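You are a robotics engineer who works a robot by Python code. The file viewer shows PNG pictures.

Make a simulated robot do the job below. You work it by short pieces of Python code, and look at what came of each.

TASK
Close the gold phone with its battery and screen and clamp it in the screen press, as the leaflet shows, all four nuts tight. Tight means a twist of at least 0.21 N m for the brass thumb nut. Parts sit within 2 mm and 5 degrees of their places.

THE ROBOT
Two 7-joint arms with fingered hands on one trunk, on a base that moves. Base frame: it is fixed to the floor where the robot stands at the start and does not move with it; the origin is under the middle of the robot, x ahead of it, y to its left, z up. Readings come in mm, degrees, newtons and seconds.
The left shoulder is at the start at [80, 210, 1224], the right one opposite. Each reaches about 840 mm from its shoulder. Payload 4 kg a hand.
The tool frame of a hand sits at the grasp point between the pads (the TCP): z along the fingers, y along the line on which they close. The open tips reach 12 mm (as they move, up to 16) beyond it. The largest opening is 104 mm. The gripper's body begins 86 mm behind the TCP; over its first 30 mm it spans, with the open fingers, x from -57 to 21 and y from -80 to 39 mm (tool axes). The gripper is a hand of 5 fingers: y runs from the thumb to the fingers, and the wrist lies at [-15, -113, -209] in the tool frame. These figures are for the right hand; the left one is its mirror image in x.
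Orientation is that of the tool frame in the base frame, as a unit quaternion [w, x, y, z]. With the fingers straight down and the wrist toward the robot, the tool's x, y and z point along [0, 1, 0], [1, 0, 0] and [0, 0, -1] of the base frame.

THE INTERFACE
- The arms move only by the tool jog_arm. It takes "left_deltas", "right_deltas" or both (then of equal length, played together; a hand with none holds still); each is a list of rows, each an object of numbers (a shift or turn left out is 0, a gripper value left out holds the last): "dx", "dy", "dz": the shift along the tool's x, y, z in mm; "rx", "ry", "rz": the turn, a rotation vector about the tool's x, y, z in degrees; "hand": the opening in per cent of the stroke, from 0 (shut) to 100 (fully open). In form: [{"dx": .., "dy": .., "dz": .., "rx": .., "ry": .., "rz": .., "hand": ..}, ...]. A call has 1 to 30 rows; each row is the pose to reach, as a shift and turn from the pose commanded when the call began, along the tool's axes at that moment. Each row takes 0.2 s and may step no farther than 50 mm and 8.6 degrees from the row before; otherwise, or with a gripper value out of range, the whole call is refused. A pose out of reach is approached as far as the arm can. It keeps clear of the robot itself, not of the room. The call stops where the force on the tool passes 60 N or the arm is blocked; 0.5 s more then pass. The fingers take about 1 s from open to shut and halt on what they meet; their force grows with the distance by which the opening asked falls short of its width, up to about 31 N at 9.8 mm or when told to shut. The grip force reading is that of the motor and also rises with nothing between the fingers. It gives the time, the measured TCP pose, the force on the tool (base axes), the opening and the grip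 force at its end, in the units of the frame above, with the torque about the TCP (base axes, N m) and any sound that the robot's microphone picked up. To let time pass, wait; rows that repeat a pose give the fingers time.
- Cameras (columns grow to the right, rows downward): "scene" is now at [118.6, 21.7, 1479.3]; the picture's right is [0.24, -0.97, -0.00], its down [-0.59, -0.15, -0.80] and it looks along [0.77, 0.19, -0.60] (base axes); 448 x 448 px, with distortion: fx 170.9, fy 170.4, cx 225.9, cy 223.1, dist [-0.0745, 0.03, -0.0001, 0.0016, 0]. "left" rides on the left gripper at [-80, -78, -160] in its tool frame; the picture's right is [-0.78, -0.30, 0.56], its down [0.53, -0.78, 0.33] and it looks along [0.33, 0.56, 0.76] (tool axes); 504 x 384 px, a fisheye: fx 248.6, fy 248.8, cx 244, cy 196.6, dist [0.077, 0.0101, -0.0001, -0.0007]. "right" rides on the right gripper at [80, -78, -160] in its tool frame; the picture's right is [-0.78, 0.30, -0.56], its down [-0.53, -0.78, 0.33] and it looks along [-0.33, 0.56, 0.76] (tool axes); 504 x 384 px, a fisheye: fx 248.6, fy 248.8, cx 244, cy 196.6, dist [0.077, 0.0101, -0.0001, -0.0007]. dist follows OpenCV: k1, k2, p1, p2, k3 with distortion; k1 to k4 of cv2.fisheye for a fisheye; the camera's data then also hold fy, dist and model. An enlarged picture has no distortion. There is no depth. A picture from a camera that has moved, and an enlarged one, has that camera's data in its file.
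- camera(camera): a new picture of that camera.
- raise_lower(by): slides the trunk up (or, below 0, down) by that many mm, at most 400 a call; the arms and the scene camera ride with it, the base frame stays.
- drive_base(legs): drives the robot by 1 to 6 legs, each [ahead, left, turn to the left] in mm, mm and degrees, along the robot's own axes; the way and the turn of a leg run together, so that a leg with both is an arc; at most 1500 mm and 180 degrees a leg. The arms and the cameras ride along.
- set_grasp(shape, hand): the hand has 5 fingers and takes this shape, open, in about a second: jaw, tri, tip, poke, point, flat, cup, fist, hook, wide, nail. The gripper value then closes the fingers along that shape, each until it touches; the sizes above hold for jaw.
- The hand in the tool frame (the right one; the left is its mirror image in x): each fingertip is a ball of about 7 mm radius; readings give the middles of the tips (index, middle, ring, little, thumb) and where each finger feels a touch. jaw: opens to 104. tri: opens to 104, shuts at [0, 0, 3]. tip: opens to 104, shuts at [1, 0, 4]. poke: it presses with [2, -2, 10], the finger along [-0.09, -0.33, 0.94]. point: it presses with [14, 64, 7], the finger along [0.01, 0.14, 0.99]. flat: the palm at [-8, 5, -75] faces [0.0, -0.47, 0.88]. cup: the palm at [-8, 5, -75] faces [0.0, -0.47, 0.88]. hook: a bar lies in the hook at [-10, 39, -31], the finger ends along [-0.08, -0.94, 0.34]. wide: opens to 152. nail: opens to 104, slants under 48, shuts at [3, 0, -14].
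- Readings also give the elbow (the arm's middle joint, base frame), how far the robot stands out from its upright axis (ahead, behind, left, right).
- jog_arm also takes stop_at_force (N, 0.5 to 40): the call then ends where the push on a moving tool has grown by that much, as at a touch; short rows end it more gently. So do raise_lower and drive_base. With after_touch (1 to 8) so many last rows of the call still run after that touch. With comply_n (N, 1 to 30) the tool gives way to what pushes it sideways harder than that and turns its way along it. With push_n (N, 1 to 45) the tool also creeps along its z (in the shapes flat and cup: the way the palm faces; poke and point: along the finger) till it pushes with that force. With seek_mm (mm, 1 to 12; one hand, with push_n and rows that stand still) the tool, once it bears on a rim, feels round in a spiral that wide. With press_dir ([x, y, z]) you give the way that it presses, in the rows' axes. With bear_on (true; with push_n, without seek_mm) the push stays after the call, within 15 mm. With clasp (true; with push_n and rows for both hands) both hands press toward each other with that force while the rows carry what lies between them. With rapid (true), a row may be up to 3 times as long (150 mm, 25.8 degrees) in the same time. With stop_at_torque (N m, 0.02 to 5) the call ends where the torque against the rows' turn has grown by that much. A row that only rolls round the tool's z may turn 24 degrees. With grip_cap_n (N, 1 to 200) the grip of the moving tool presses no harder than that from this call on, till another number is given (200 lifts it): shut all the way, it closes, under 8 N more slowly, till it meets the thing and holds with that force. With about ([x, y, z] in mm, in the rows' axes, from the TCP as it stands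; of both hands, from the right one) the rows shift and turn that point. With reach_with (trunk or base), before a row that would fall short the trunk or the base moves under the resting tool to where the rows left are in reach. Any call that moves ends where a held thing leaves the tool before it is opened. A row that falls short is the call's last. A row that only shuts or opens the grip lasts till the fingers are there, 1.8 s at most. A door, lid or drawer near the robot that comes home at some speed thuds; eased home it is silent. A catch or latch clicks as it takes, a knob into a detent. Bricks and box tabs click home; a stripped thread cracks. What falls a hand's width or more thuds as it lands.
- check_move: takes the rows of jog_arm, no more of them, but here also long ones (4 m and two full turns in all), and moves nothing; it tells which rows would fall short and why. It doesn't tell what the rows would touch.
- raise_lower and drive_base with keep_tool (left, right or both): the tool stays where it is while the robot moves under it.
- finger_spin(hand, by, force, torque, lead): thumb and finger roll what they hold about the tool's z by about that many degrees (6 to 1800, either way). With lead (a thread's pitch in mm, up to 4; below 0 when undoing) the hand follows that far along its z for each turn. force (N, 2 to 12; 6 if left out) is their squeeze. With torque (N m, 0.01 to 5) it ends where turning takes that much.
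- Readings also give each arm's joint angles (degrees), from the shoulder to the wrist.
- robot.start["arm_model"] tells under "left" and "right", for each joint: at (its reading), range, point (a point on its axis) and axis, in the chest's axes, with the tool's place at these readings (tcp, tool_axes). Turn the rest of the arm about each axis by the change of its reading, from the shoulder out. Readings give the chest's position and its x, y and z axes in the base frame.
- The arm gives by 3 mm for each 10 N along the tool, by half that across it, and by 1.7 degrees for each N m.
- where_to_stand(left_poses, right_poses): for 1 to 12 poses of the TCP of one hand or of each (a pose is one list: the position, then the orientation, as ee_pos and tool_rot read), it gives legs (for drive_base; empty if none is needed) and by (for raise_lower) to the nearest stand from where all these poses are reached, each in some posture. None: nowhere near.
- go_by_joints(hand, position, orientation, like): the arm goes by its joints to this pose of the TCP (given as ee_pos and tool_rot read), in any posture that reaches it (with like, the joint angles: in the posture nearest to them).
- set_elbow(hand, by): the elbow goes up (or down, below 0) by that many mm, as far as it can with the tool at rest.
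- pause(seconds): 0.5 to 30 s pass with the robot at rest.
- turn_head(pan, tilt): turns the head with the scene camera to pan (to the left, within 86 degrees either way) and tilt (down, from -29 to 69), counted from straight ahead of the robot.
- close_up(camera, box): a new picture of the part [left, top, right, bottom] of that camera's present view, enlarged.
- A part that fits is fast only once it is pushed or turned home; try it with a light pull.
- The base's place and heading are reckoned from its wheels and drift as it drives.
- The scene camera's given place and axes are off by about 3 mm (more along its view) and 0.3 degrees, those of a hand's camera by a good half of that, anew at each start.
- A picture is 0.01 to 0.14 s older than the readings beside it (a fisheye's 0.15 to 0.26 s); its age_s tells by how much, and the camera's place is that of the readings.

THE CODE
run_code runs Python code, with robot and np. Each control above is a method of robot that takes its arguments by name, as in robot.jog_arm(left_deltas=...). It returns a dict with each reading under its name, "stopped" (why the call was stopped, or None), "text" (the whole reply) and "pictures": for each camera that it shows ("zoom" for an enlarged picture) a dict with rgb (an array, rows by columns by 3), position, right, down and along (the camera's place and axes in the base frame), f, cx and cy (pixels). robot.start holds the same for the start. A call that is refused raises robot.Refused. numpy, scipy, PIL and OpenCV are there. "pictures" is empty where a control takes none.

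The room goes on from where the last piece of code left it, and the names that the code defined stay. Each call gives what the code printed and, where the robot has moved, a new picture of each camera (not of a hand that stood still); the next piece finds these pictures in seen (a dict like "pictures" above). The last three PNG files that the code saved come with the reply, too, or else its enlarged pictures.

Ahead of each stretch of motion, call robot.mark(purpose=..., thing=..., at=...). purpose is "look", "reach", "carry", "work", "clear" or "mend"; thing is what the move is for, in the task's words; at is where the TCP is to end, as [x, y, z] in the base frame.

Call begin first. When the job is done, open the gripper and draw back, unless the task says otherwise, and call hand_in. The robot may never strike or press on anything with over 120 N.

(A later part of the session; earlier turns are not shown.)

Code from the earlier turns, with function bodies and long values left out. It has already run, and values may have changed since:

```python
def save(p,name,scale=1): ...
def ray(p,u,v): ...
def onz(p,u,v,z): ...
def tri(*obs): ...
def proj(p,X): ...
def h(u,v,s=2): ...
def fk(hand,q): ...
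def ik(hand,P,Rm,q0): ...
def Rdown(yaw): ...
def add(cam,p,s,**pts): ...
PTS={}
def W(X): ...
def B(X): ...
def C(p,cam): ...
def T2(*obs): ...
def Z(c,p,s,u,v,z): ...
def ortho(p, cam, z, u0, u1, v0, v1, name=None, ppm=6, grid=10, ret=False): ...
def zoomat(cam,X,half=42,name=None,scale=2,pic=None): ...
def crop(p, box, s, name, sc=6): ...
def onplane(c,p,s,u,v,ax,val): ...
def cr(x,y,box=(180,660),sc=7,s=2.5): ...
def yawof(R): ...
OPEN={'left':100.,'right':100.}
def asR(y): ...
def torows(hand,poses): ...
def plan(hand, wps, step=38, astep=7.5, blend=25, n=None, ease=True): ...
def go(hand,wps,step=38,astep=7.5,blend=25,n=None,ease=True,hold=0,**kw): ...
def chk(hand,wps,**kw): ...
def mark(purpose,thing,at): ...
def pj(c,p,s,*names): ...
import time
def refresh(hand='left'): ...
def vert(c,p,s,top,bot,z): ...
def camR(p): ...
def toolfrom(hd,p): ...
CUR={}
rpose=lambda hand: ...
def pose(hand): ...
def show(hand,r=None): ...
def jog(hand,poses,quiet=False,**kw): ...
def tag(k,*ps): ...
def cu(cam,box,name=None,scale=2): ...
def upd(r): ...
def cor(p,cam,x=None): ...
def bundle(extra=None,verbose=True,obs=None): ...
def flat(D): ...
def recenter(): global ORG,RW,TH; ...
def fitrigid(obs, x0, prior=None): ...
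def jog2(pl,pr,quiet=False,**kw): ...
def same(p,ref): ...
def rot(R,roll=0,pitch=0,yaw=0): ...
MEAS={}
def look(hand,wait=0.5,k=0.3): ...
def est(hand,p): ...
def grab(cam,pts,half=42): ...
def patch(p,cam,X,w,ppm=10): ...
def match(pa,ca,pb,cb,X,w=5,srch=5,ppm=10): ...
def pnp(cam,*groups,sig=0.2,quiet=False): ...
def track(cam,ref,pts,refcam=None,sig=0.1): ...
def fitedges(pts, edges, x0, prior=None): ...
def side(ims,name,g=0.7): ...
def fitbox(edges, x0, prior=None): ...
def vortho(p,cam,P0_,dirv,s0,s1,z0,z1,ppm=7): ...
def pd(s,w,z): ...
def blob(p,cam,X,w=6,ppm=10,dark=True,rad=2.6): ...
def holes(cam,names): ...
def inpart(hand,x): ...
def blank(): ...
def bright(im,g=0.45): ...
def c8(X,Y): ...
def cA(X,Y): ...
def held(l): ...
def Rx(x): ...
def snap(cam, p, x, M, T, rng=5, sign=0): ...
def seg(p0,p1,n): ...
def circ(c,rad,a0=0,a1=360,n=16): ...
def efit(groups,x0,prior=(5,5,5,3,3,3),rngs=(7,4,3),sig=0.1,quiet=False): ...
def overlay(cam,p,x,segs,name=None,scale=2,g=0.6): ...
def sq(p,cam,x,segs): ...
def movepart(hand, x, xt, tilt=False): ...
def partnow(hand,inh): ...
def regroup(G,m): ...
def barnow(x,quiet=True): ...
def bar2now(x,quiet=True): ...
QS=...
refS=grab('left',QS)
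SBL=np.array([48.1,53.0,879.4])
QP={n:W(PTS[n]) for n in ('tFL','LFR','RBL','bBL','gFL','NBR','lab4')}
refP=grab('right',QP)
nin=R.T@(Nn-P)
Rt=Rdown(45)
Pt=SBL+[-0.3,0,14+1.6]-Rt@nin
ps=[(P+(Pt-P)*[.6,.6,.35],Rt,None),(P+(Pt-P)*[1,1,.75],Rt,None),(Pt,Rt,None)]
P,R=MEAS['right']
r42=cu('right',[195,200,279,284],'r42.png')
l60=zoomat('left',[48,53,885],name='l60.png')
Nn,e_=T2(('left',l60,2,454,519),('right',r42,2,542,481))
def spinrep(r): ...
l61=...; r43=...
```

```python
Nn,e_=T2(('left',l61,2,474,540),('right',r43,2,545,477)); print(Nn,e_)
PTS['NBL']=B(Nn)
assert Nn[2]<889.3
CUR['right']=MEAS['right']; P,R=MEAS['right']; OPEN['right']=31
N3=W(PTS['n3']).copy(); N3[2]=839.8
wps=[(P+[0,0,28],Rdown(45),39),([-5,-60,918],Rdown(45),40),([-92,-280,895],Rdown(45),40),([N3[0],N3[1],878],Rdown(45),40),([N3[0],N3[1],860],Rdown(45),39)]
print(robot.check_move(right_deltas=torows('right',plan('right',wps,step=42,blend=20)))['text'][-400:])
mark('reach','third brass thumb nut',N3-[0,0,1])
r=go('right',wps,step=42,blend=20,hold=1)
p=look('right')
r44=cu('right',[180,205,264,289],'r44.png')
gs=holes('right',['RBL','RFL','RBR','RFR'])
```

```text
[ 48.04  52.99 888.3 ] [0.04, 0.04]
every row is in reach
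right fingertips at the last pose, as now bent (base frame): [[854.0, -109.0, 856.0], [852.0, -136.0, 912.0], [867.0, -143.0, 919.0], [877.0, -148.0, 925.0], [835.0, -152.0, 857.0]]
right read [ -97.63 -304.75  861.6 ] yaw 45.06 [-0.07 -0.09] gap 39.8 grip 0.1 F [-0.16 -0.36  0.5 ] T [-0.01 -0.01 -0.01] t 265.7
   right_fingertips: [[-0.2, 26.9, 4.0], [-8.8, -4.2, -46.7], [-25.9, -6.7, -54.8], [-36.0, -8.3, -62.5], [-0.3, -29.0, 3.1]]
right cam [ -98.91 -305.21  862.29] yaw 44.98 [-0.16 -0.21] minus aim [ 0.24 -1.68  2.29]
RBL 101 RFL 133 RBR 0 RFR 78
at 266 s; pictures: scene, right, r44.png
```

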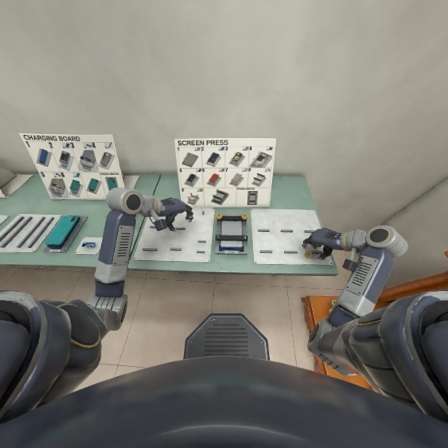

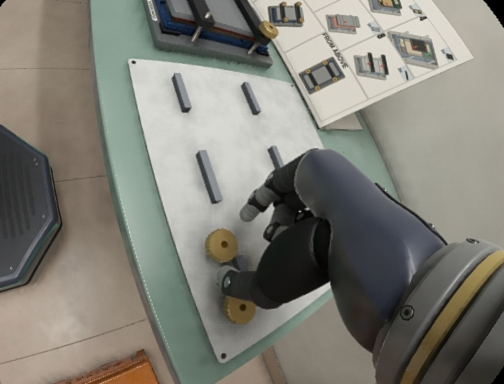

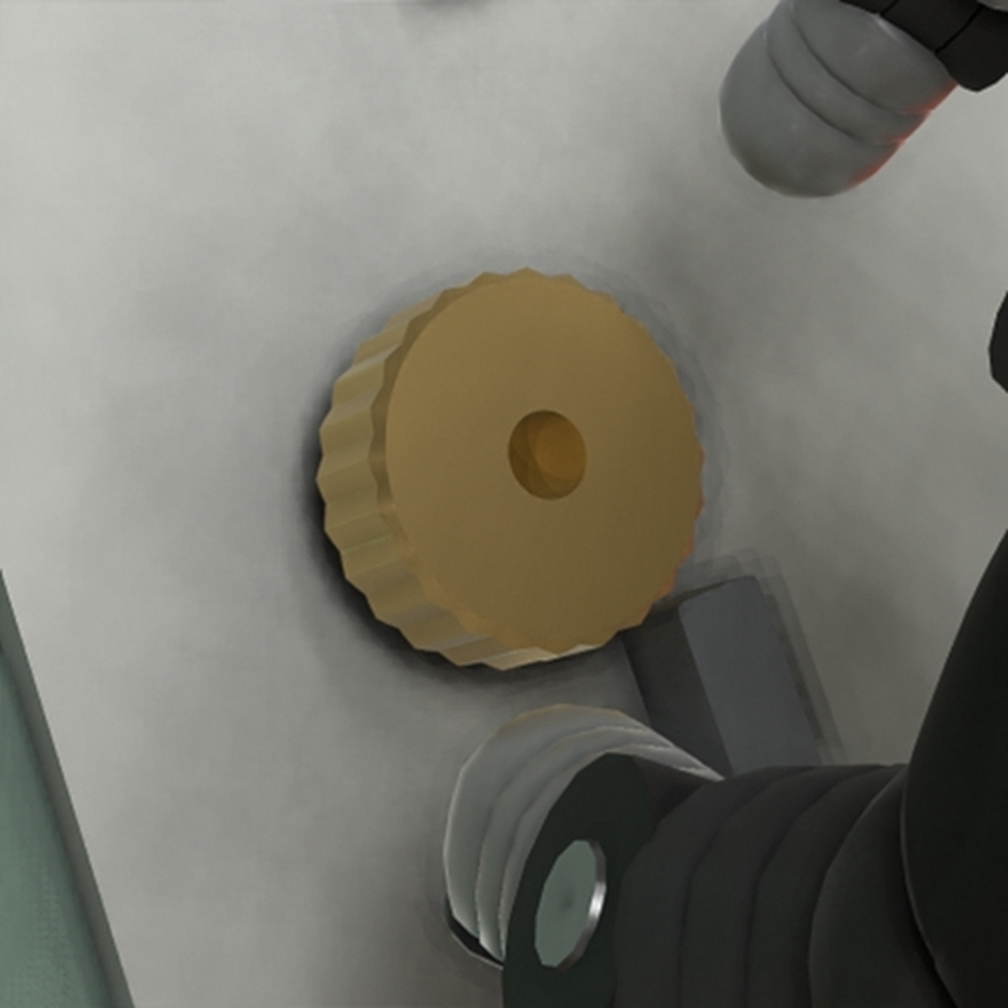

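```python
pnp('right',*gs); est('right',r44)
N3=Z('right',r44,2,547,454,839.7); P,R=MEAS['right']; print(N3,'in tool',R.T@(N3-P))
r45=zoomat('right',W(PTS['n4']),name='r45.png')
QR={n:W(PTS[n]) for n in ('RBL','RFL','RFR','NBR')}; QR['k1']=np.array([-85,-247,833.5]); QR['k2']=np.array([-85,-165,833.5])
refR=grab('right',QR)
CUR['right']=MEAS['right']
Rt=Rdown(45); Pt=N3-Rt@np.array([0.3,-0.5,-1.3])
r=go('right',[(Pt,Rt,37)],n=3,hold=1,stop_at_force=5)
time.sleep(.4)
track('right',refR,QR)
P,R=MEAS['right']; print('nut in tool',R.T@(N3-P))
```

```text
right pnp [ 0.15 -0.29 -1.35  0.04  0.   -0.02] res [0.22 0.17 0.15]
right est [ -99.53 -305.08  863.55] yaw 45.02 aim [ -99.15 -303.53  860.  ]
[ -98.66 -303.13  839.7 ] in tool [ 0.78  2.09 23.84]
right read [ -94.4  -299.51  836.3 ] yaw 45.06 [-0.07 -0.09] gap 39.1 grip 0.2 F [-0.93  0.86  2.5 ] T [ 0.07 -0.04  0.  ] t 267.2
   right_fingertips: [[-0.2, 26.9, 4.0], [-8.8, -4.2, -46.7], [-25.9, -6.7, -54.8], [-36.0, -8.3, -62.5], [-0.1, -28.2, 3.0]]
   right_touch: [[3.2, 28.9, 11.4], -, -, -, -]
[('RBL', 1.0), ('RFL', 1.0), ('RFR', 1.0), ('NBR', 1.0), ('k1', 1.0), ('k2', 0.98)]
right pnp [ 0.94 -1.29  0.8  -0.14 -0.08  0.01] res [0.16 0.22 0.04 0.21 3.35 0.42]
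right est [ -96.62 -301.27  836.95] yaw 45.00 aim [ -98.1  -302.99  838.4 ]
nut in tool [ 0.13 -2.77 -2.74]
at 267 s; pictures: scene, right, r45.png
```

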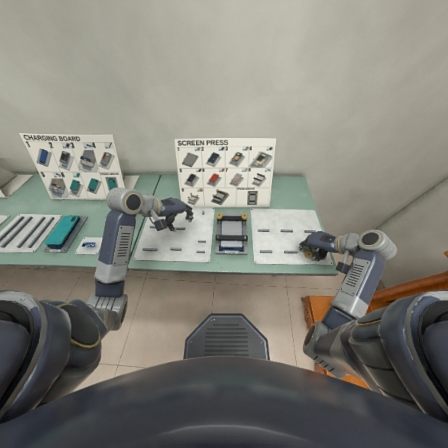

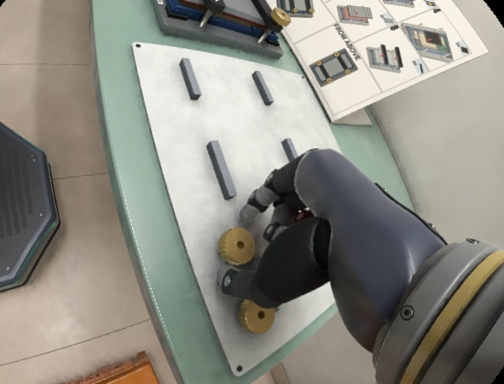

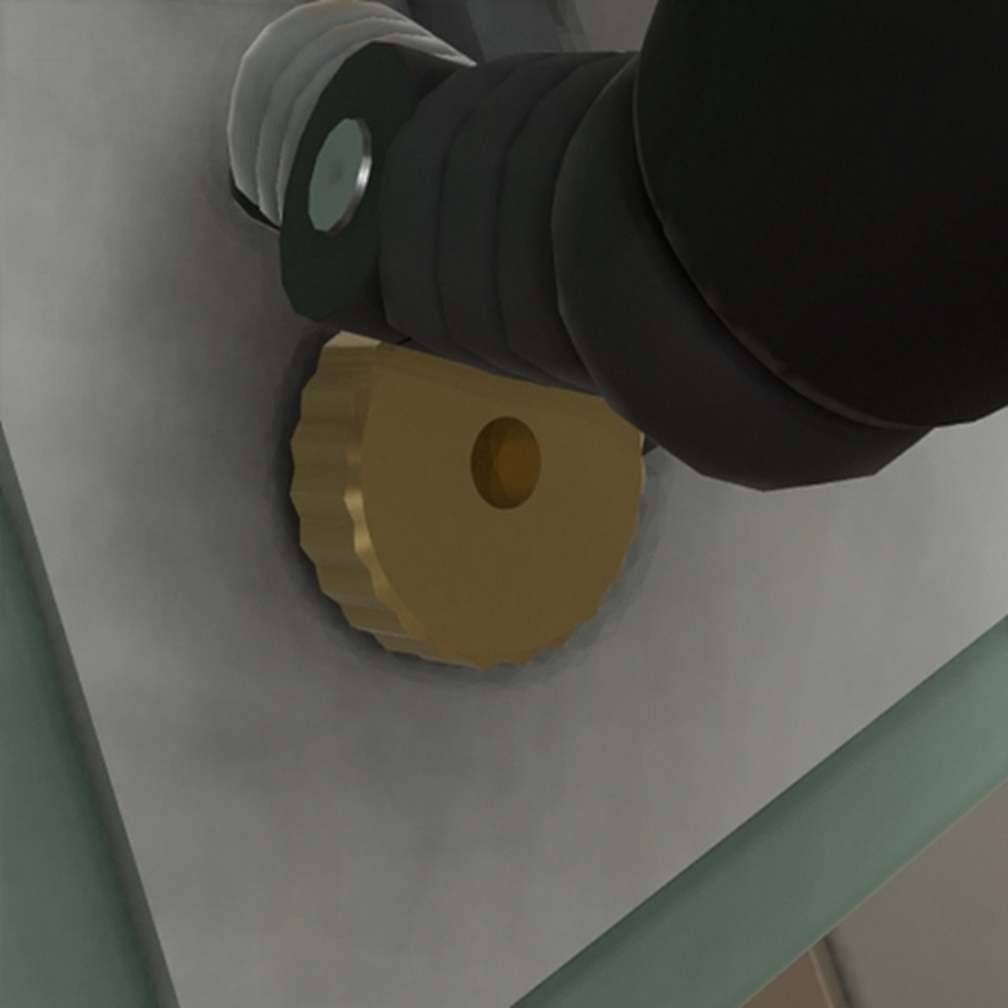

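```python
N4=Z('right',r45,2,506,463,839.7); print('n4',N4)
CUR['right']=MEAS['right']; P,R=MEAS['right']
Pt=P+R@np.array([0,-1.6,-1.3])
r=jog('right',[(Pt,R,35),(Pt,R,0),(Pt,R,0)],grip_cap_n=12)
time.sleep(.4)
track('right',{k:v for k,v in refR.items() if k!='k1'},QR)
r46=cu('right',[195,200,279,284],'r46.png')
P,R=MEAS['right']; print('nut in tool',R.T@(N3-P))
```

```text
n4 [-102.74 -358.49  839.7 ]
right read [ -96.92 -302.44  837.8 ] yaw 44.95 [-0.22 -0.12] gap 26.0 grip 12.0 F [-0.15  0.4   0.6 ] T [-0.03 -0.01  0.  ] t 268.5
   right_mean force: [-0.18, 0.27, -0.07]
   right_fingertips: [[0.4, 17.4, 3.3], [-9.6, -3.1, -56.2], [-24.1, -6.8, -63.6], [-35.8, -7.6, -68.9], [1.2, -19.0, 1.8]]
   right_touch: [[0.0, 14.5, 2.5], -, -, -, [2.0, -14.1, 2.2]]
[('RBL', 1.0), ('RFL', 1.0), ('RFR', 1.0), ('NBR', 1.0), ('k2', 0.98)]
right pnp [-0.24 -0.69  0.02 -0.13  0.03  0.06] res [0.2  0.01 0.01 0.15 0.18]
right est [ -98.48 -303.01  837.76] yaw 44.96 aim [ -97.75 -302.4   838.26]
nut in tool [ 0.04 -0.22 -1.94]
at 268 s; pictures: scene, right, r46.png
```

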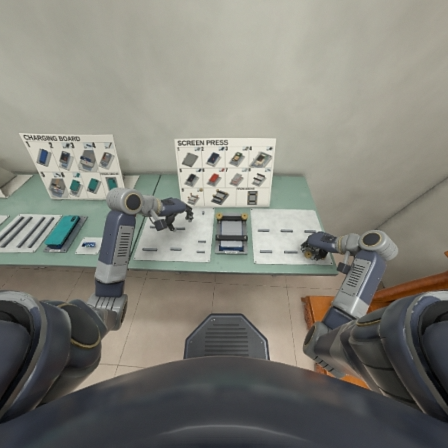

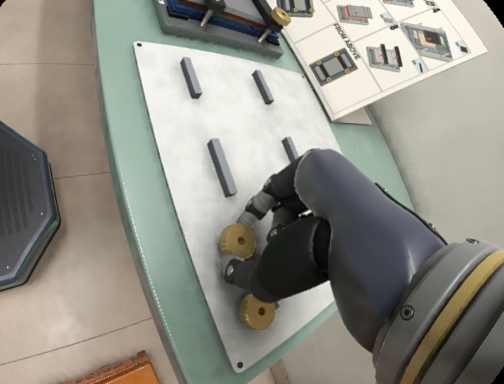

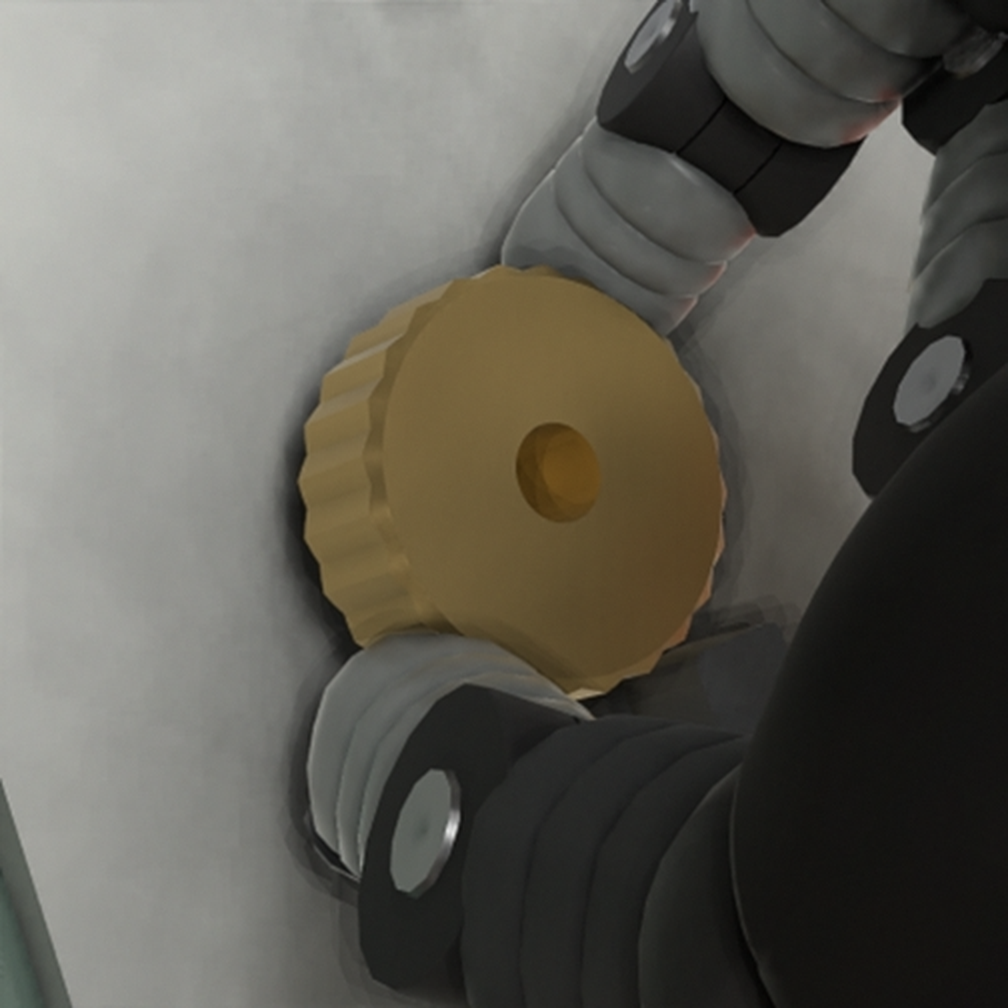

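```python
P,R=MEAS['right']; N3b=Z('right',r46,2,558,472,839.7); nin=R.T@(N3b-P); print('nut in tool',nin)
CUR['right']=MEAS['right']
SFL=np.array([-48.15,53.05,879.4]); Rt=Rdown(45)
Pt=SFL+[0,0,14+6]-Rt@nin
wps=[(P+[0,3,32],Rt,None),([-72,-140,910],Rt,None),([-52,10,912],Rt,None),(Pt+[0,0,11],Rt,None),(Pt,Rt,None)]
print(robot.check_move(right_deltas=torows('right',plan('right',wps,step=36,blend=22)))['text'][:200])
mark('carry','third brass thumb nut',Pt-[0,0,7])
r=go('right',wps,step=36,blend=22,hold=1)
p=look('right')
r47=cu('right',[195,200,279,284],'r47.png')
track('left',refS,QS)
l62=zoomat('left',[-48,53,885],name='l62.png')
r48=cu('right',[90,120,330,360],'r48.png')
```

```text
nut in tool [ 0.15  0.49 -1.95]
every row is in reach
right fingertips at the last pose, as now bent (base frame): [[752.0, 232.0, 896.0], [753.0, 209.0, 954.0], [765.0, 200.0, 961.0], [776.0, 195.0, 967.0], [738.0, 198.0, 896.0]]
right read [-47.54  53.73 900.5 ] yaw 44.95 [0.29 0.22] gap 25.3 grip 12.0 F [-0.07  0.58  0.1 ] T [-0.01 -0.02 -0.04] t 271.5
   right_fingertips: [[0.4, 17.4, 3.3], [-8.9, -1.9, -59.0], [-25.0, -3.6, -65.0], [-37.1, -5.7, -70.9], [0.2, -18.8, 2.1]]
   right_touch: [[-0.7, 13.7, 2.9], -, -, -, [0.2, -13.5, 1.3]]
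right cam [-49.54  54.07 901.03] yaw 45.04 [0.22 0.33] minus aim [-1.14  1.47  3.58]
[('LFR', 1.0), ('RBL', 0.52), ('lab2', 1.0), ('lab4', 1.0), ('gFL', 1.0), ('LBR', 1.0), ('RFL', 1.0), ('k', 1.0), ('cBL', 1.0)]
left pnp [-0.03 -1.11 -0.74  0.06  0.03  0.01] res [0.06 0.05 0.09 0.04 0.07 0.08 0.07 0.1 ]
left est [-25.92 191.55 924.69] yaw -41.96 aim [-25. 190. 925.]
at 272 s; pictures: scene, right, r47.png, l62.png, r48.png
```

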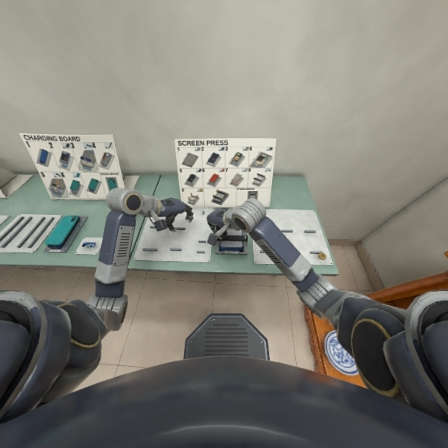

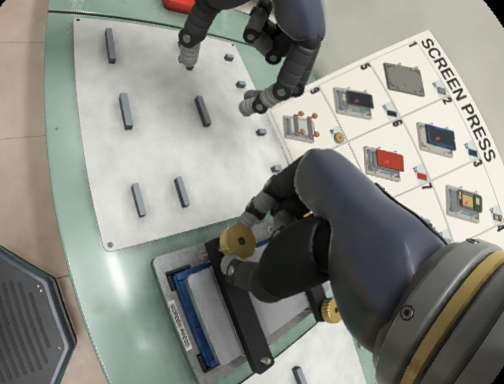

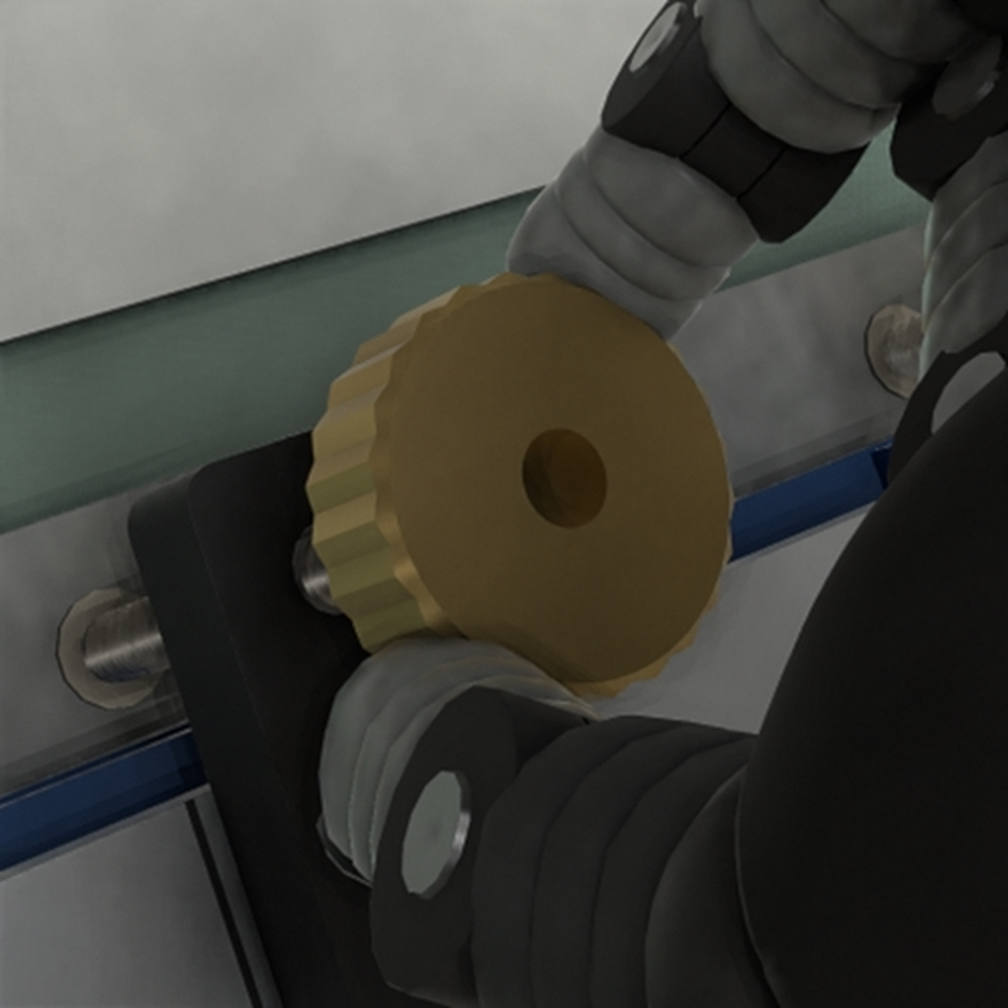

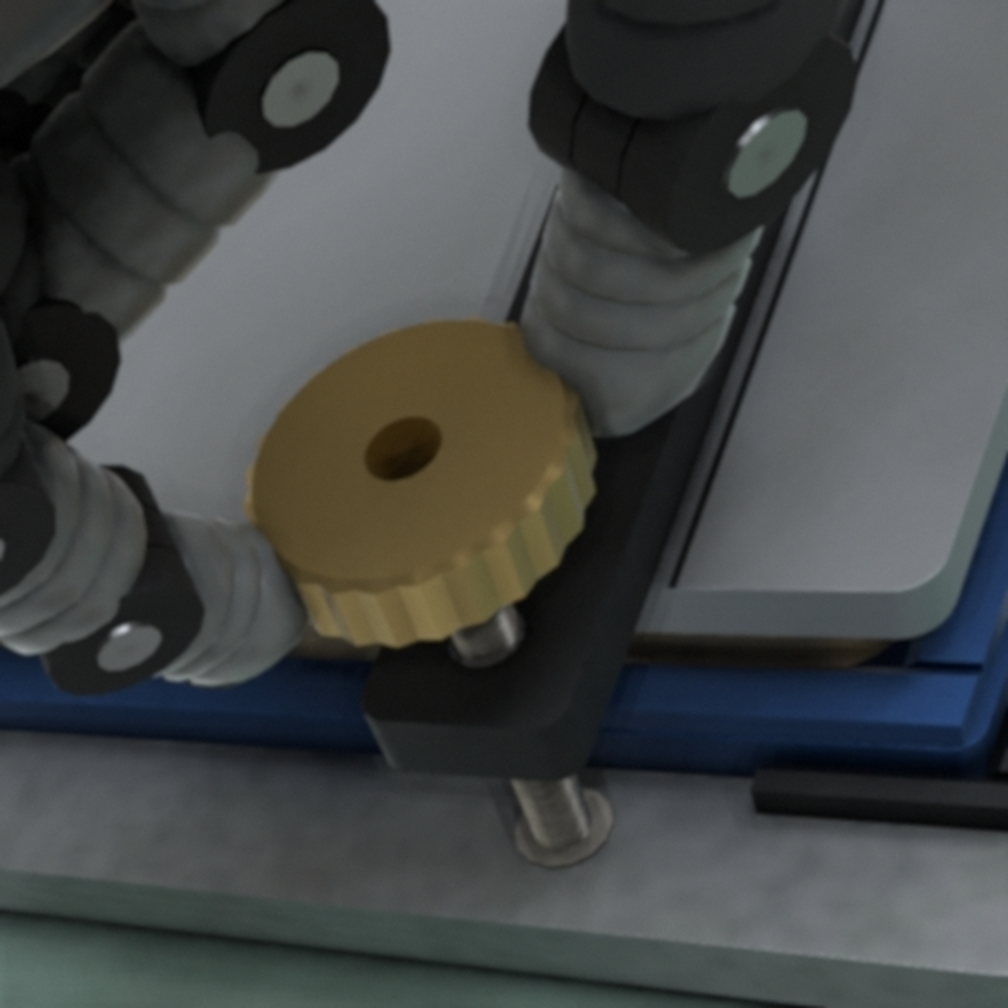

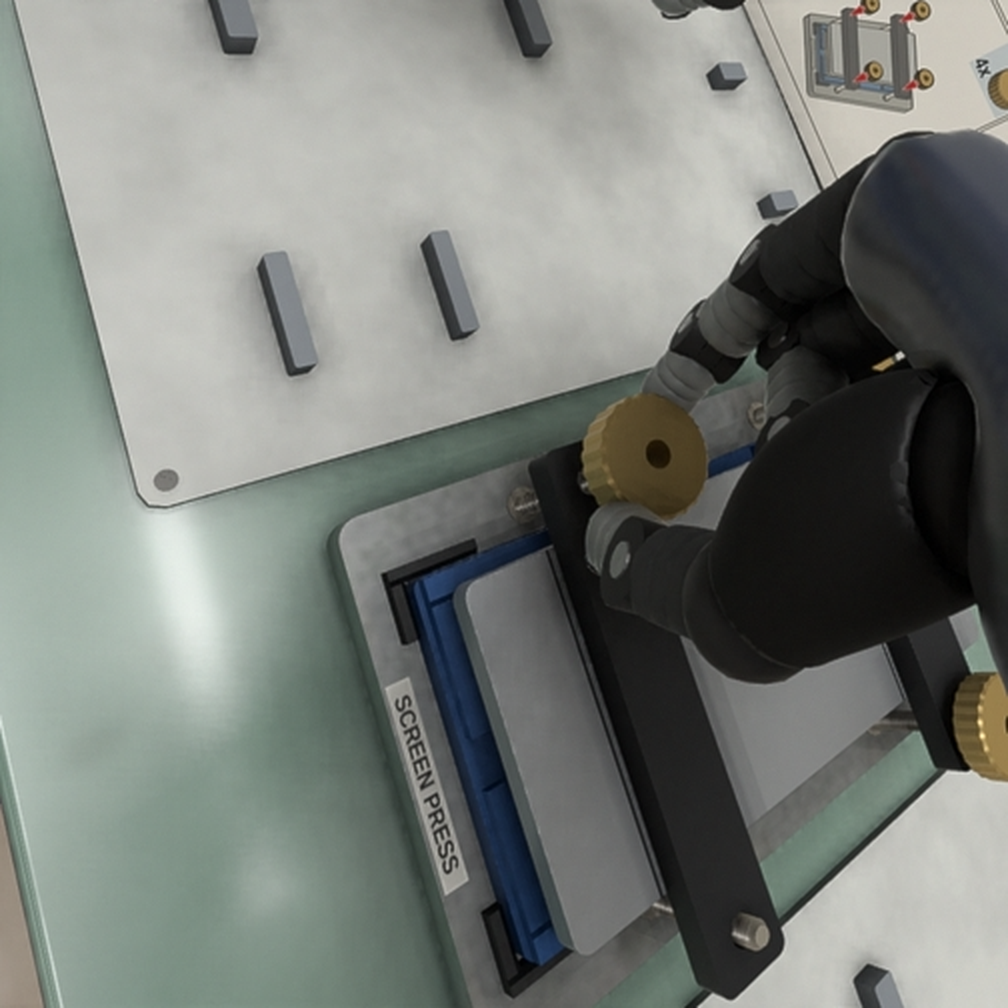

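```python
QP={n:W(PTS[n]) for n in ('tFR','LFR','LFL','bFL','gFL','gFR','lab4')}; QP['k1']=np.array([106,193,833.6]); QP['k2']=np.array([-45,112,833.5])
refP=grab('right',QP)
gs=[]
for n,rad,dk in (('LFL',2.6,True),('LFR',2.6,True)):
    uv,q=blob(refP[n],'right',W(PTS[n]),w=8,rad=rad,dark=dk); print(n,round(q))
    if q>12: gs.append((refP[n],1,{n:uv}))
pnp('right',(r47,2,{'bFL':(112,649)}),(r48,2,{'gFL':(385,574),'tFR':(757,936),'lab3':(409,677),'lab4':(386,686),'lab1':(469,880),'lab2':(445,895)}),*gs)
est('right',r47)
print('left sees bFL at',Z('left',l62,2,563,826,835.1),W(PTS['bFL']))
Nn,e_=T2(('left',l62,2,403,448),('right',r47,2,565,478)); P,R=MEAS['right']; print(Nn,e_,'in tool',R.T@(Nn-P),'pred',P+R@nin)
xn=np.r_[Nn,0,0,0]
segs=[circ([0,0,0],3.05),circ([0,0,0],13,n=24),circ([0,0,-10],14,n=24),circ(SFL-Nn,2.05),circ(SFL-Nn-[0,0,4.8],3)]
overlay('left',l62,xn,segs,'o2.png',g=.7)
if max(e_)<0.5:
    CUR['right']=MEAS['right']; nin=R.T@(Nn-P)
    Rt=Rdown(45); Pt=SFL+[0,0,14+2]-Rt@nin
    ps=[(P+(Pt-P)*[.6,.6,.35],Rt,None),(P+(Pt-P)*[1,1,.75],Rt,None),(Pt,Rt,None)]
    r=jog('right',held(ps))
    time.sleep(.4)
    track('right',refP,QP)
    P,R=MEAS['right']; print('nut pred',P+R@nin)
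```

```text
LFL 99
LFR 64
right pnp [ 1.34 -0.27  0.71 -0.08  0.05 -0.08] res [0.08 0.32 0.65 0.48 0.21 0.16 0.58 0.19 0.26]
right est [-47.94  53.63 901.4 ] yaw 45.03 aim [-48.39  52.6  897.45]
left sees bFL at [-47.83  52.72 835.1 ] [-48.08  52.98 835.21]
[-47.5   53.53 903.68] [0.07, 0.07] in tool [-0.38  0.26 -2.29] pred [-47.71  54.07 903.35]
right read [-47.92  53.13 890.3 ] yaw 44.95 [0.35 0.31] gap 25.0 grip 12.2 F [ 0.08 -0.8  -0.1 ] T [-0.    0.02  0.01] t 272.4
   right_fingertips: [[0.4, 17.4, 3.3], [-8.9, -1.9, -59.0], [-25.0, -3.6, -65.0], [-37.1, -5.7, -70.9], [0.2, -18.8, 2.1]]
   right_touch: [[-0.2, 13.2, 2.9], -, -, -, [0.9, -13.6, 2.1]]
[('tFR', 1.0), ('LFR', 1.0), ('LFL', 1.0), ('bFL', 0.94), ('gFL', 1.0), ('gFR', 1.0), ('lab4', 0.99), ('k1', 0.99), ('k2', 1.0)]
right pnp [ 0.67 -0.55 -1.63  0.11  0.02  0.03] res [0.03 0.03 0.04 0.09 0.03 0.03 0.04 0.08 3.26]
right est [-48.87  53.03 891.87] yaw 45.03 aim [-48.6   53.13 893.11]
nut pred [-48.43  52.93 894.15]
at 272 s; pictures: scene, right, o2.png
```

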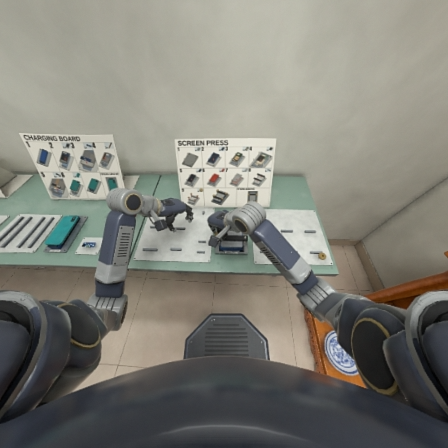

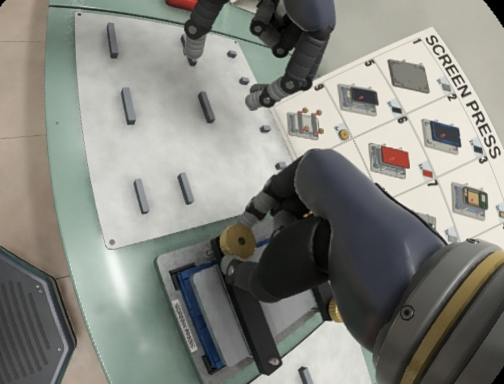

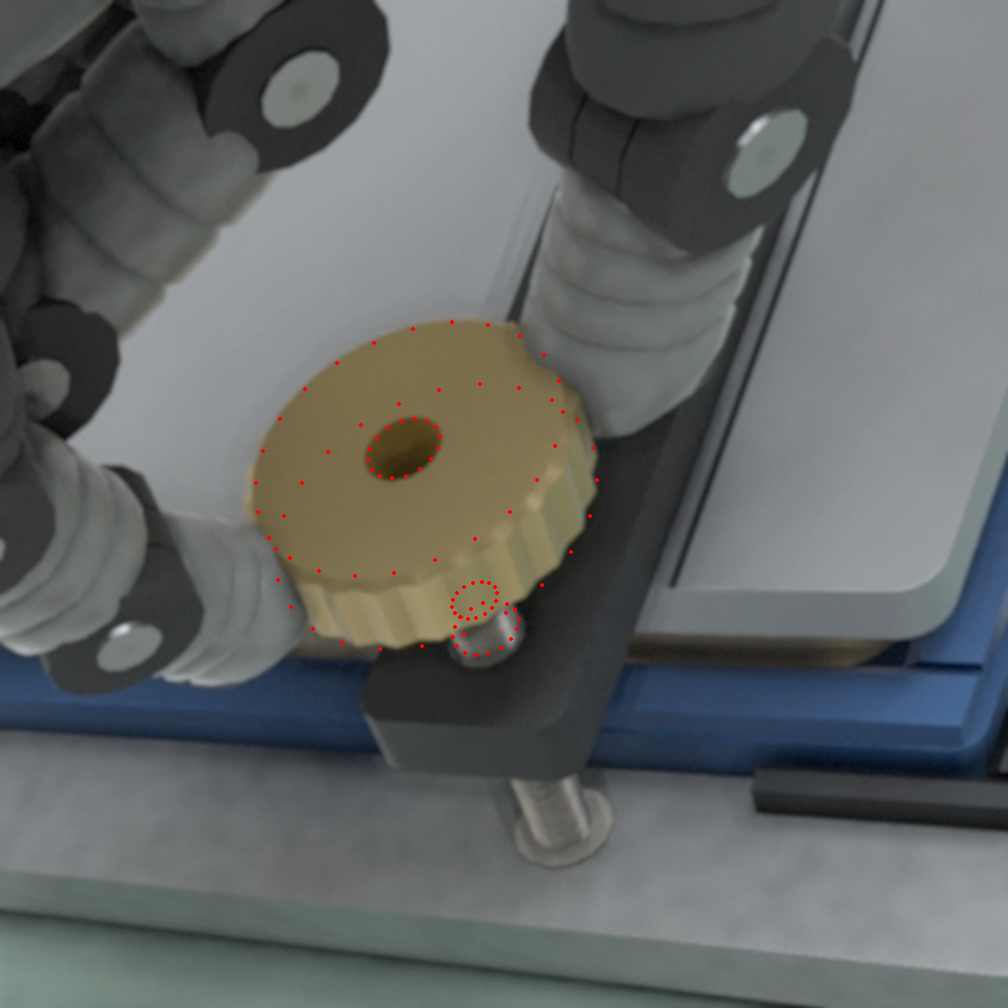

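```python
CUR['right']=MEAS['right']; P,R=MEAS['right']
r=jog('right',[(P,R,None)]*7,push_n=3)
time.sleep(.4)
refP.pop('k2',None)
track('right',refP,QP)
P,R=MEAS['right']; print('nut pred',P+R@nin)
r49=cu('right',[195,200,279,284],'r49.png')
track('left',refS,QS)
l63=zoomat('left',[-48,53,885],name='l63.png')
```

```text
right read [-47.34  53.2  888.6 ] yaw 45.06 [0.42 0.41] gap 24.6 grip 11.7 F [0.26 2.29 2.1 ] T [-0.   -0.01  0.  ] t 274.0
   right_mean force: [-0.28, 1.27, 1.82]
   right_fingertips: [[0.5, 17.7, 4.8], [-8.9, -1.9, -59.0], [-25.0, -3.6, -65.0], [-37.1, -5.7, -70.9], [0.2, -18.8, 2.1]]
   right_touch: [[0.0, 13.7, 5.0], -, -, -, [0.0, -12.1, 2.5]]
[('tFR', 1.0), ('LFR', 1.0), ('LFL', 1.0), ('bFL', 0.93), ('gFL', 1.0), ('gFR', 1.0), ('lab4', 1.0), ('k1', 1.0)]
right pnp [-0.01  0.64  0.16  0.14 -0.   -0.01] res [0.15 0.03 0.02 0.08 0.05 0.02 0.04 0.08]
right est [-48.81  52.68 889.33] yaw 45.09 aim [-47.34  53.2  888.6 ]
nut pred [-48.37  52.58 891.61]
[('LFR', 1.0), ('RBL', 0.0), ('lab2', 0.99), ('lab4', 0.99), ('gFL', 1.0), ('LBR', 1.0), ('RFL', 1.0), ('k', 1.0), ('cBL', 1.0)]
left pnp [-0.66 -0.47  0.08  0.01  0.04 -0.01] res [0.05 0.08 0.13 0.05 0.01 0.1  0.04 0.06]
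left est [-26.17 191.39 924.62] yaw -41.95 aim [-25. 190. 925.]
at 274 s; pictures: scene, r49.png, l63.png
```

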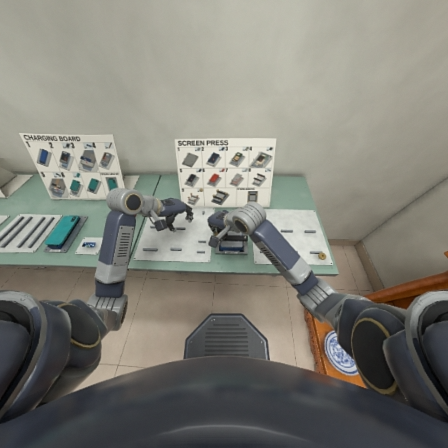

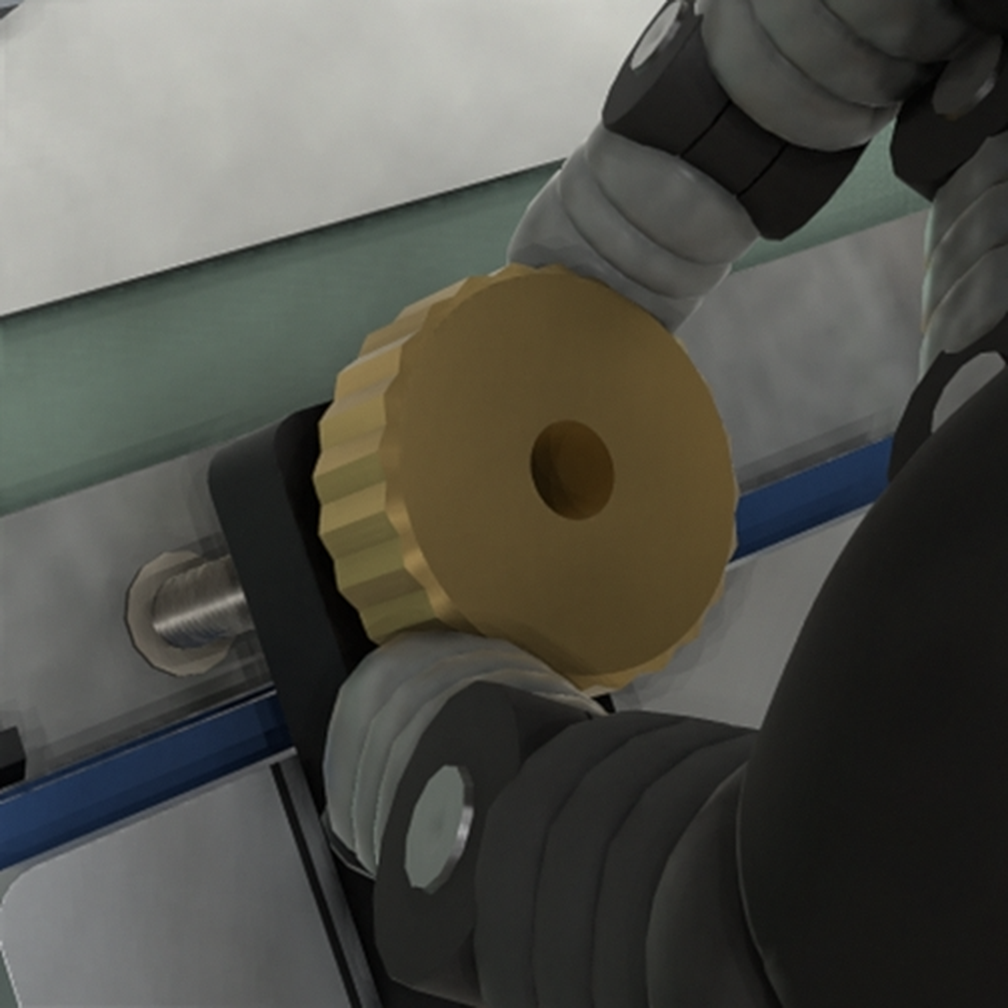

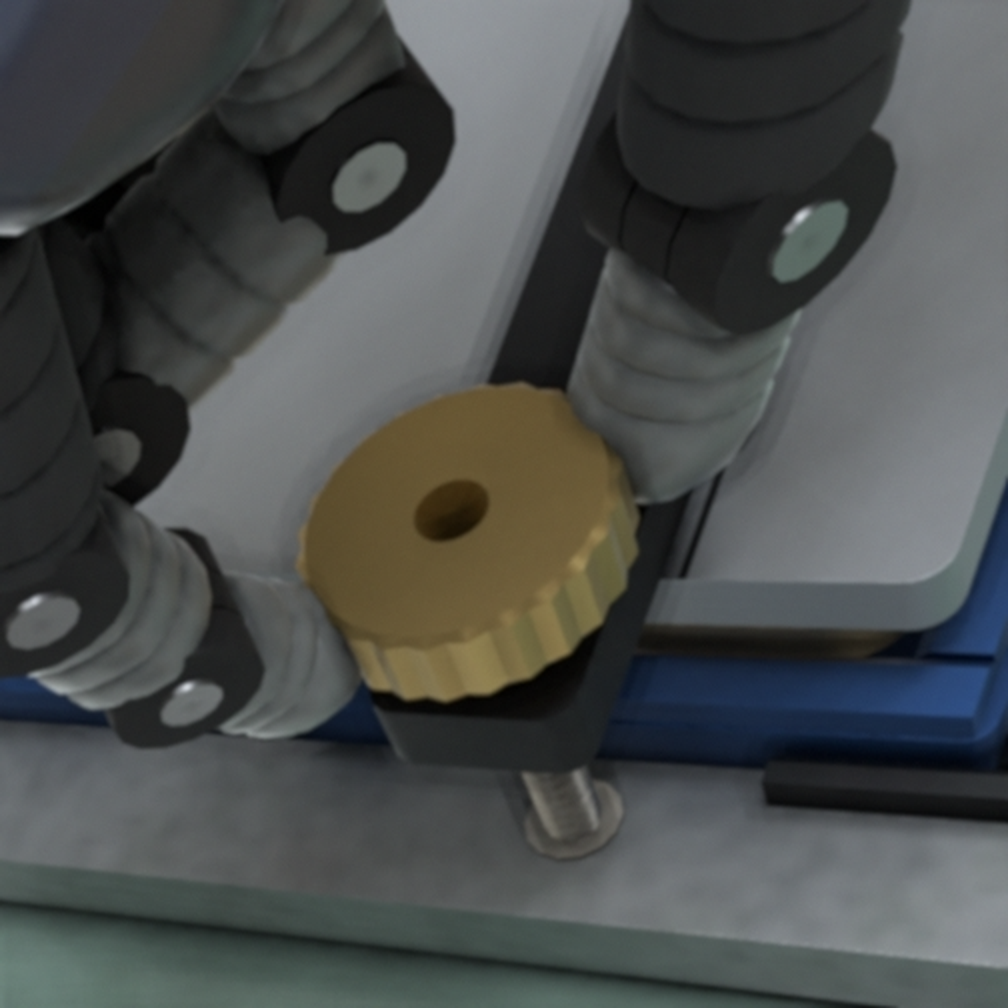

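```python
Nn,e_=T2(('left',l63,2,452,510),('right',r49,2,572,470)); print(Nn,e_)
if np.hypot(*(Nn[:2]-SFL[:2]))<0.7 and Nn[2]<892.6:
    mark('work','third brass thumb nut',[-48,53,886])
    r=upd(robot.finger_spin(hand='right',by=1280,lead=0.8,torque=0.06,force=6)); CUR.pop('right',None); spinrep(r)
    time.sleep(.4)
    track('right',refP,QP)
    r50=cu('right',[195,200,279,284],'r50.png')
    track('left',refS,QS)
    l64=zoomat('left',[-48,53,885],name='l64.png')
```

```text
[-48.08  52.91 892.13] [0.0, 0.0]
['time_s: 329.5', 'right_ee_pos: [744.1, 215.1, 886.1]', 'right_force: [-0.3, 0.0, -0.3]', 'right_wrist_torque: [-0.02, 0.02, 0.02]', 'right_finger_gap: 32.3', 'right_grasp_force: 0.1', 'right_fingertips: [[-0.2, 22.5, 3.8], [-8.7, -2.5, -51.6], [-24.8, -6.6, -58.7], [-36.2, -6.6, -65.3], [1.5, -22.4, 2.9]]', 'fingers rolled: 1226.0', 'strokes: 28', 'stopped: the twist at the wrist rose to the torque asked for']
[('tFR', 0.34), ('LFR', 1.0), ('LFL', 1.0), ('bFL', 0.95), ('gFL', 1.0), ('gFR', 1.0), ('lab4', 1.0), ('k1', 1.0)]
right pnp [ 0.85  0.02 -0.32  0.08 -0.04  0.03] res [0.03 0.05 0.03 0.01 0.08 0.04 0.02]
right est [-48.98  52.1  885.82] yaw 45.03 aim [-49.39  53.03 886.1 ]
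[('LFR', 1.0), ('RBL', 0.19), ('lab2', 0.99), ('lab4', 0.99), ('gFL', 1.0), ('LBR', 1.0), ('RFL', 1.0), ('k', 1.0), ('cBL', 1.0)]
left pnp [-0.62 -0.52  0.16  0.03  0.04 -0.01] res [0.05 0.02 0.12 0.03 0.04 0.09 0.04 0.06]
left est [-26.05 191.03 924.7 ] yaw -41.97 aim [-25. 190. 925.]
at 330 s; pictures: scene, right, r50.png, l64.png
```

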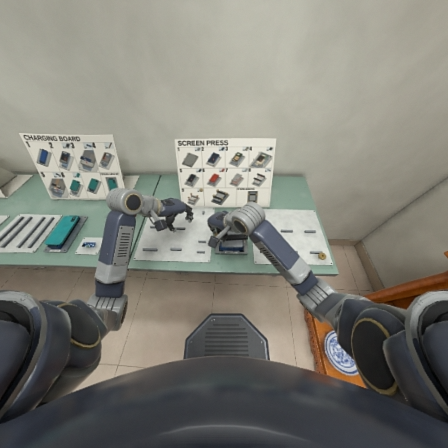

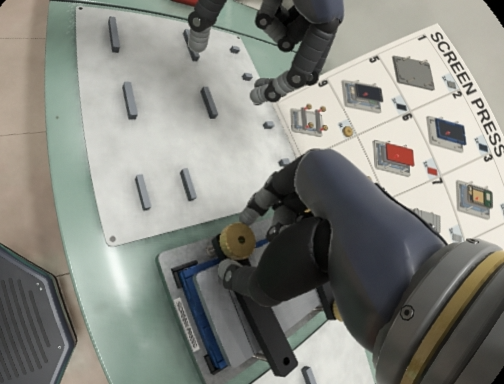

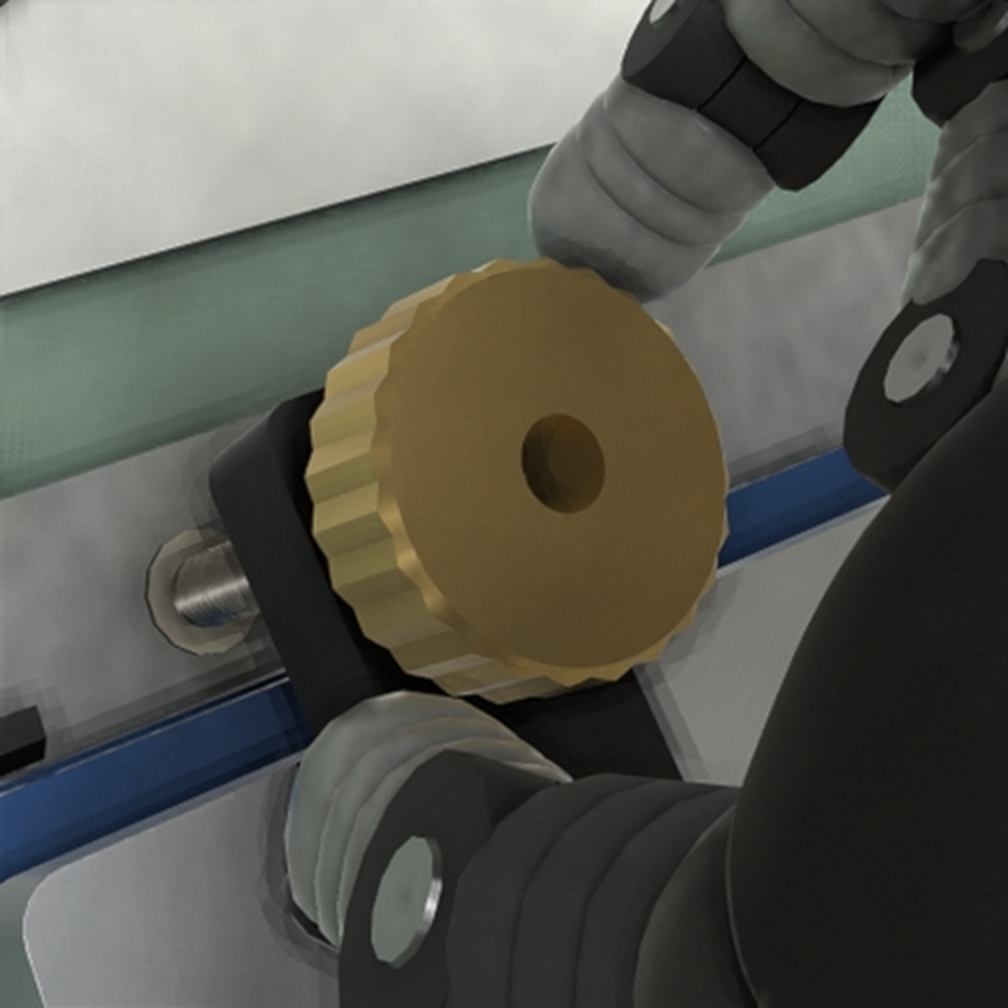

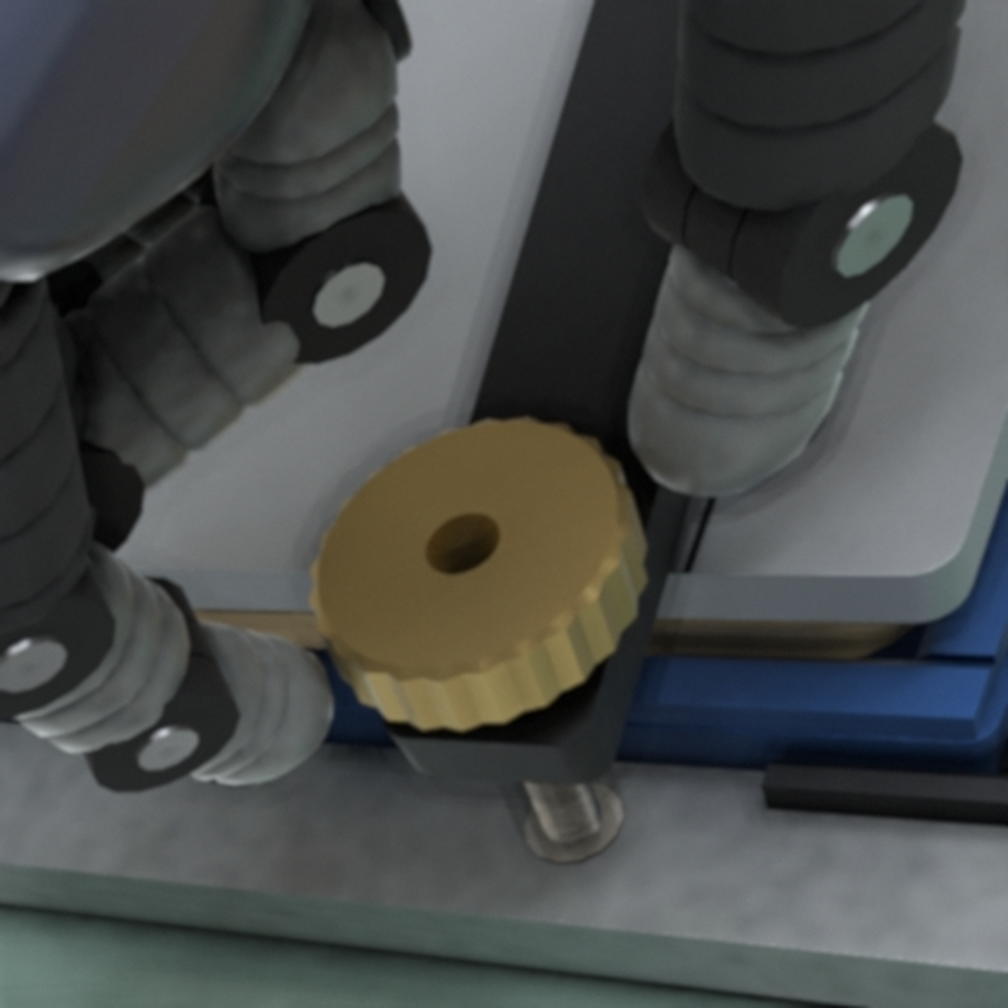

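```python
Nn,e_=T2(('left',l64,2,463,543),('right',r50,2,563,463)); print(Nn,e_)
r51=zoomat('right',[-45,-53,880],name='r51.png')
l65=cu('left',[250,10,420,180],'l65.png')
ps=robot.camera(camera='scene')['pictures']['scene']
s20=cu('scene',[195,200,269,274],'s20.png')
```

```text
[-48.09  52.99 887.72] [0.02, 0.02]
at 330 s; pictures: r51.png, l65.png, s20.png
```

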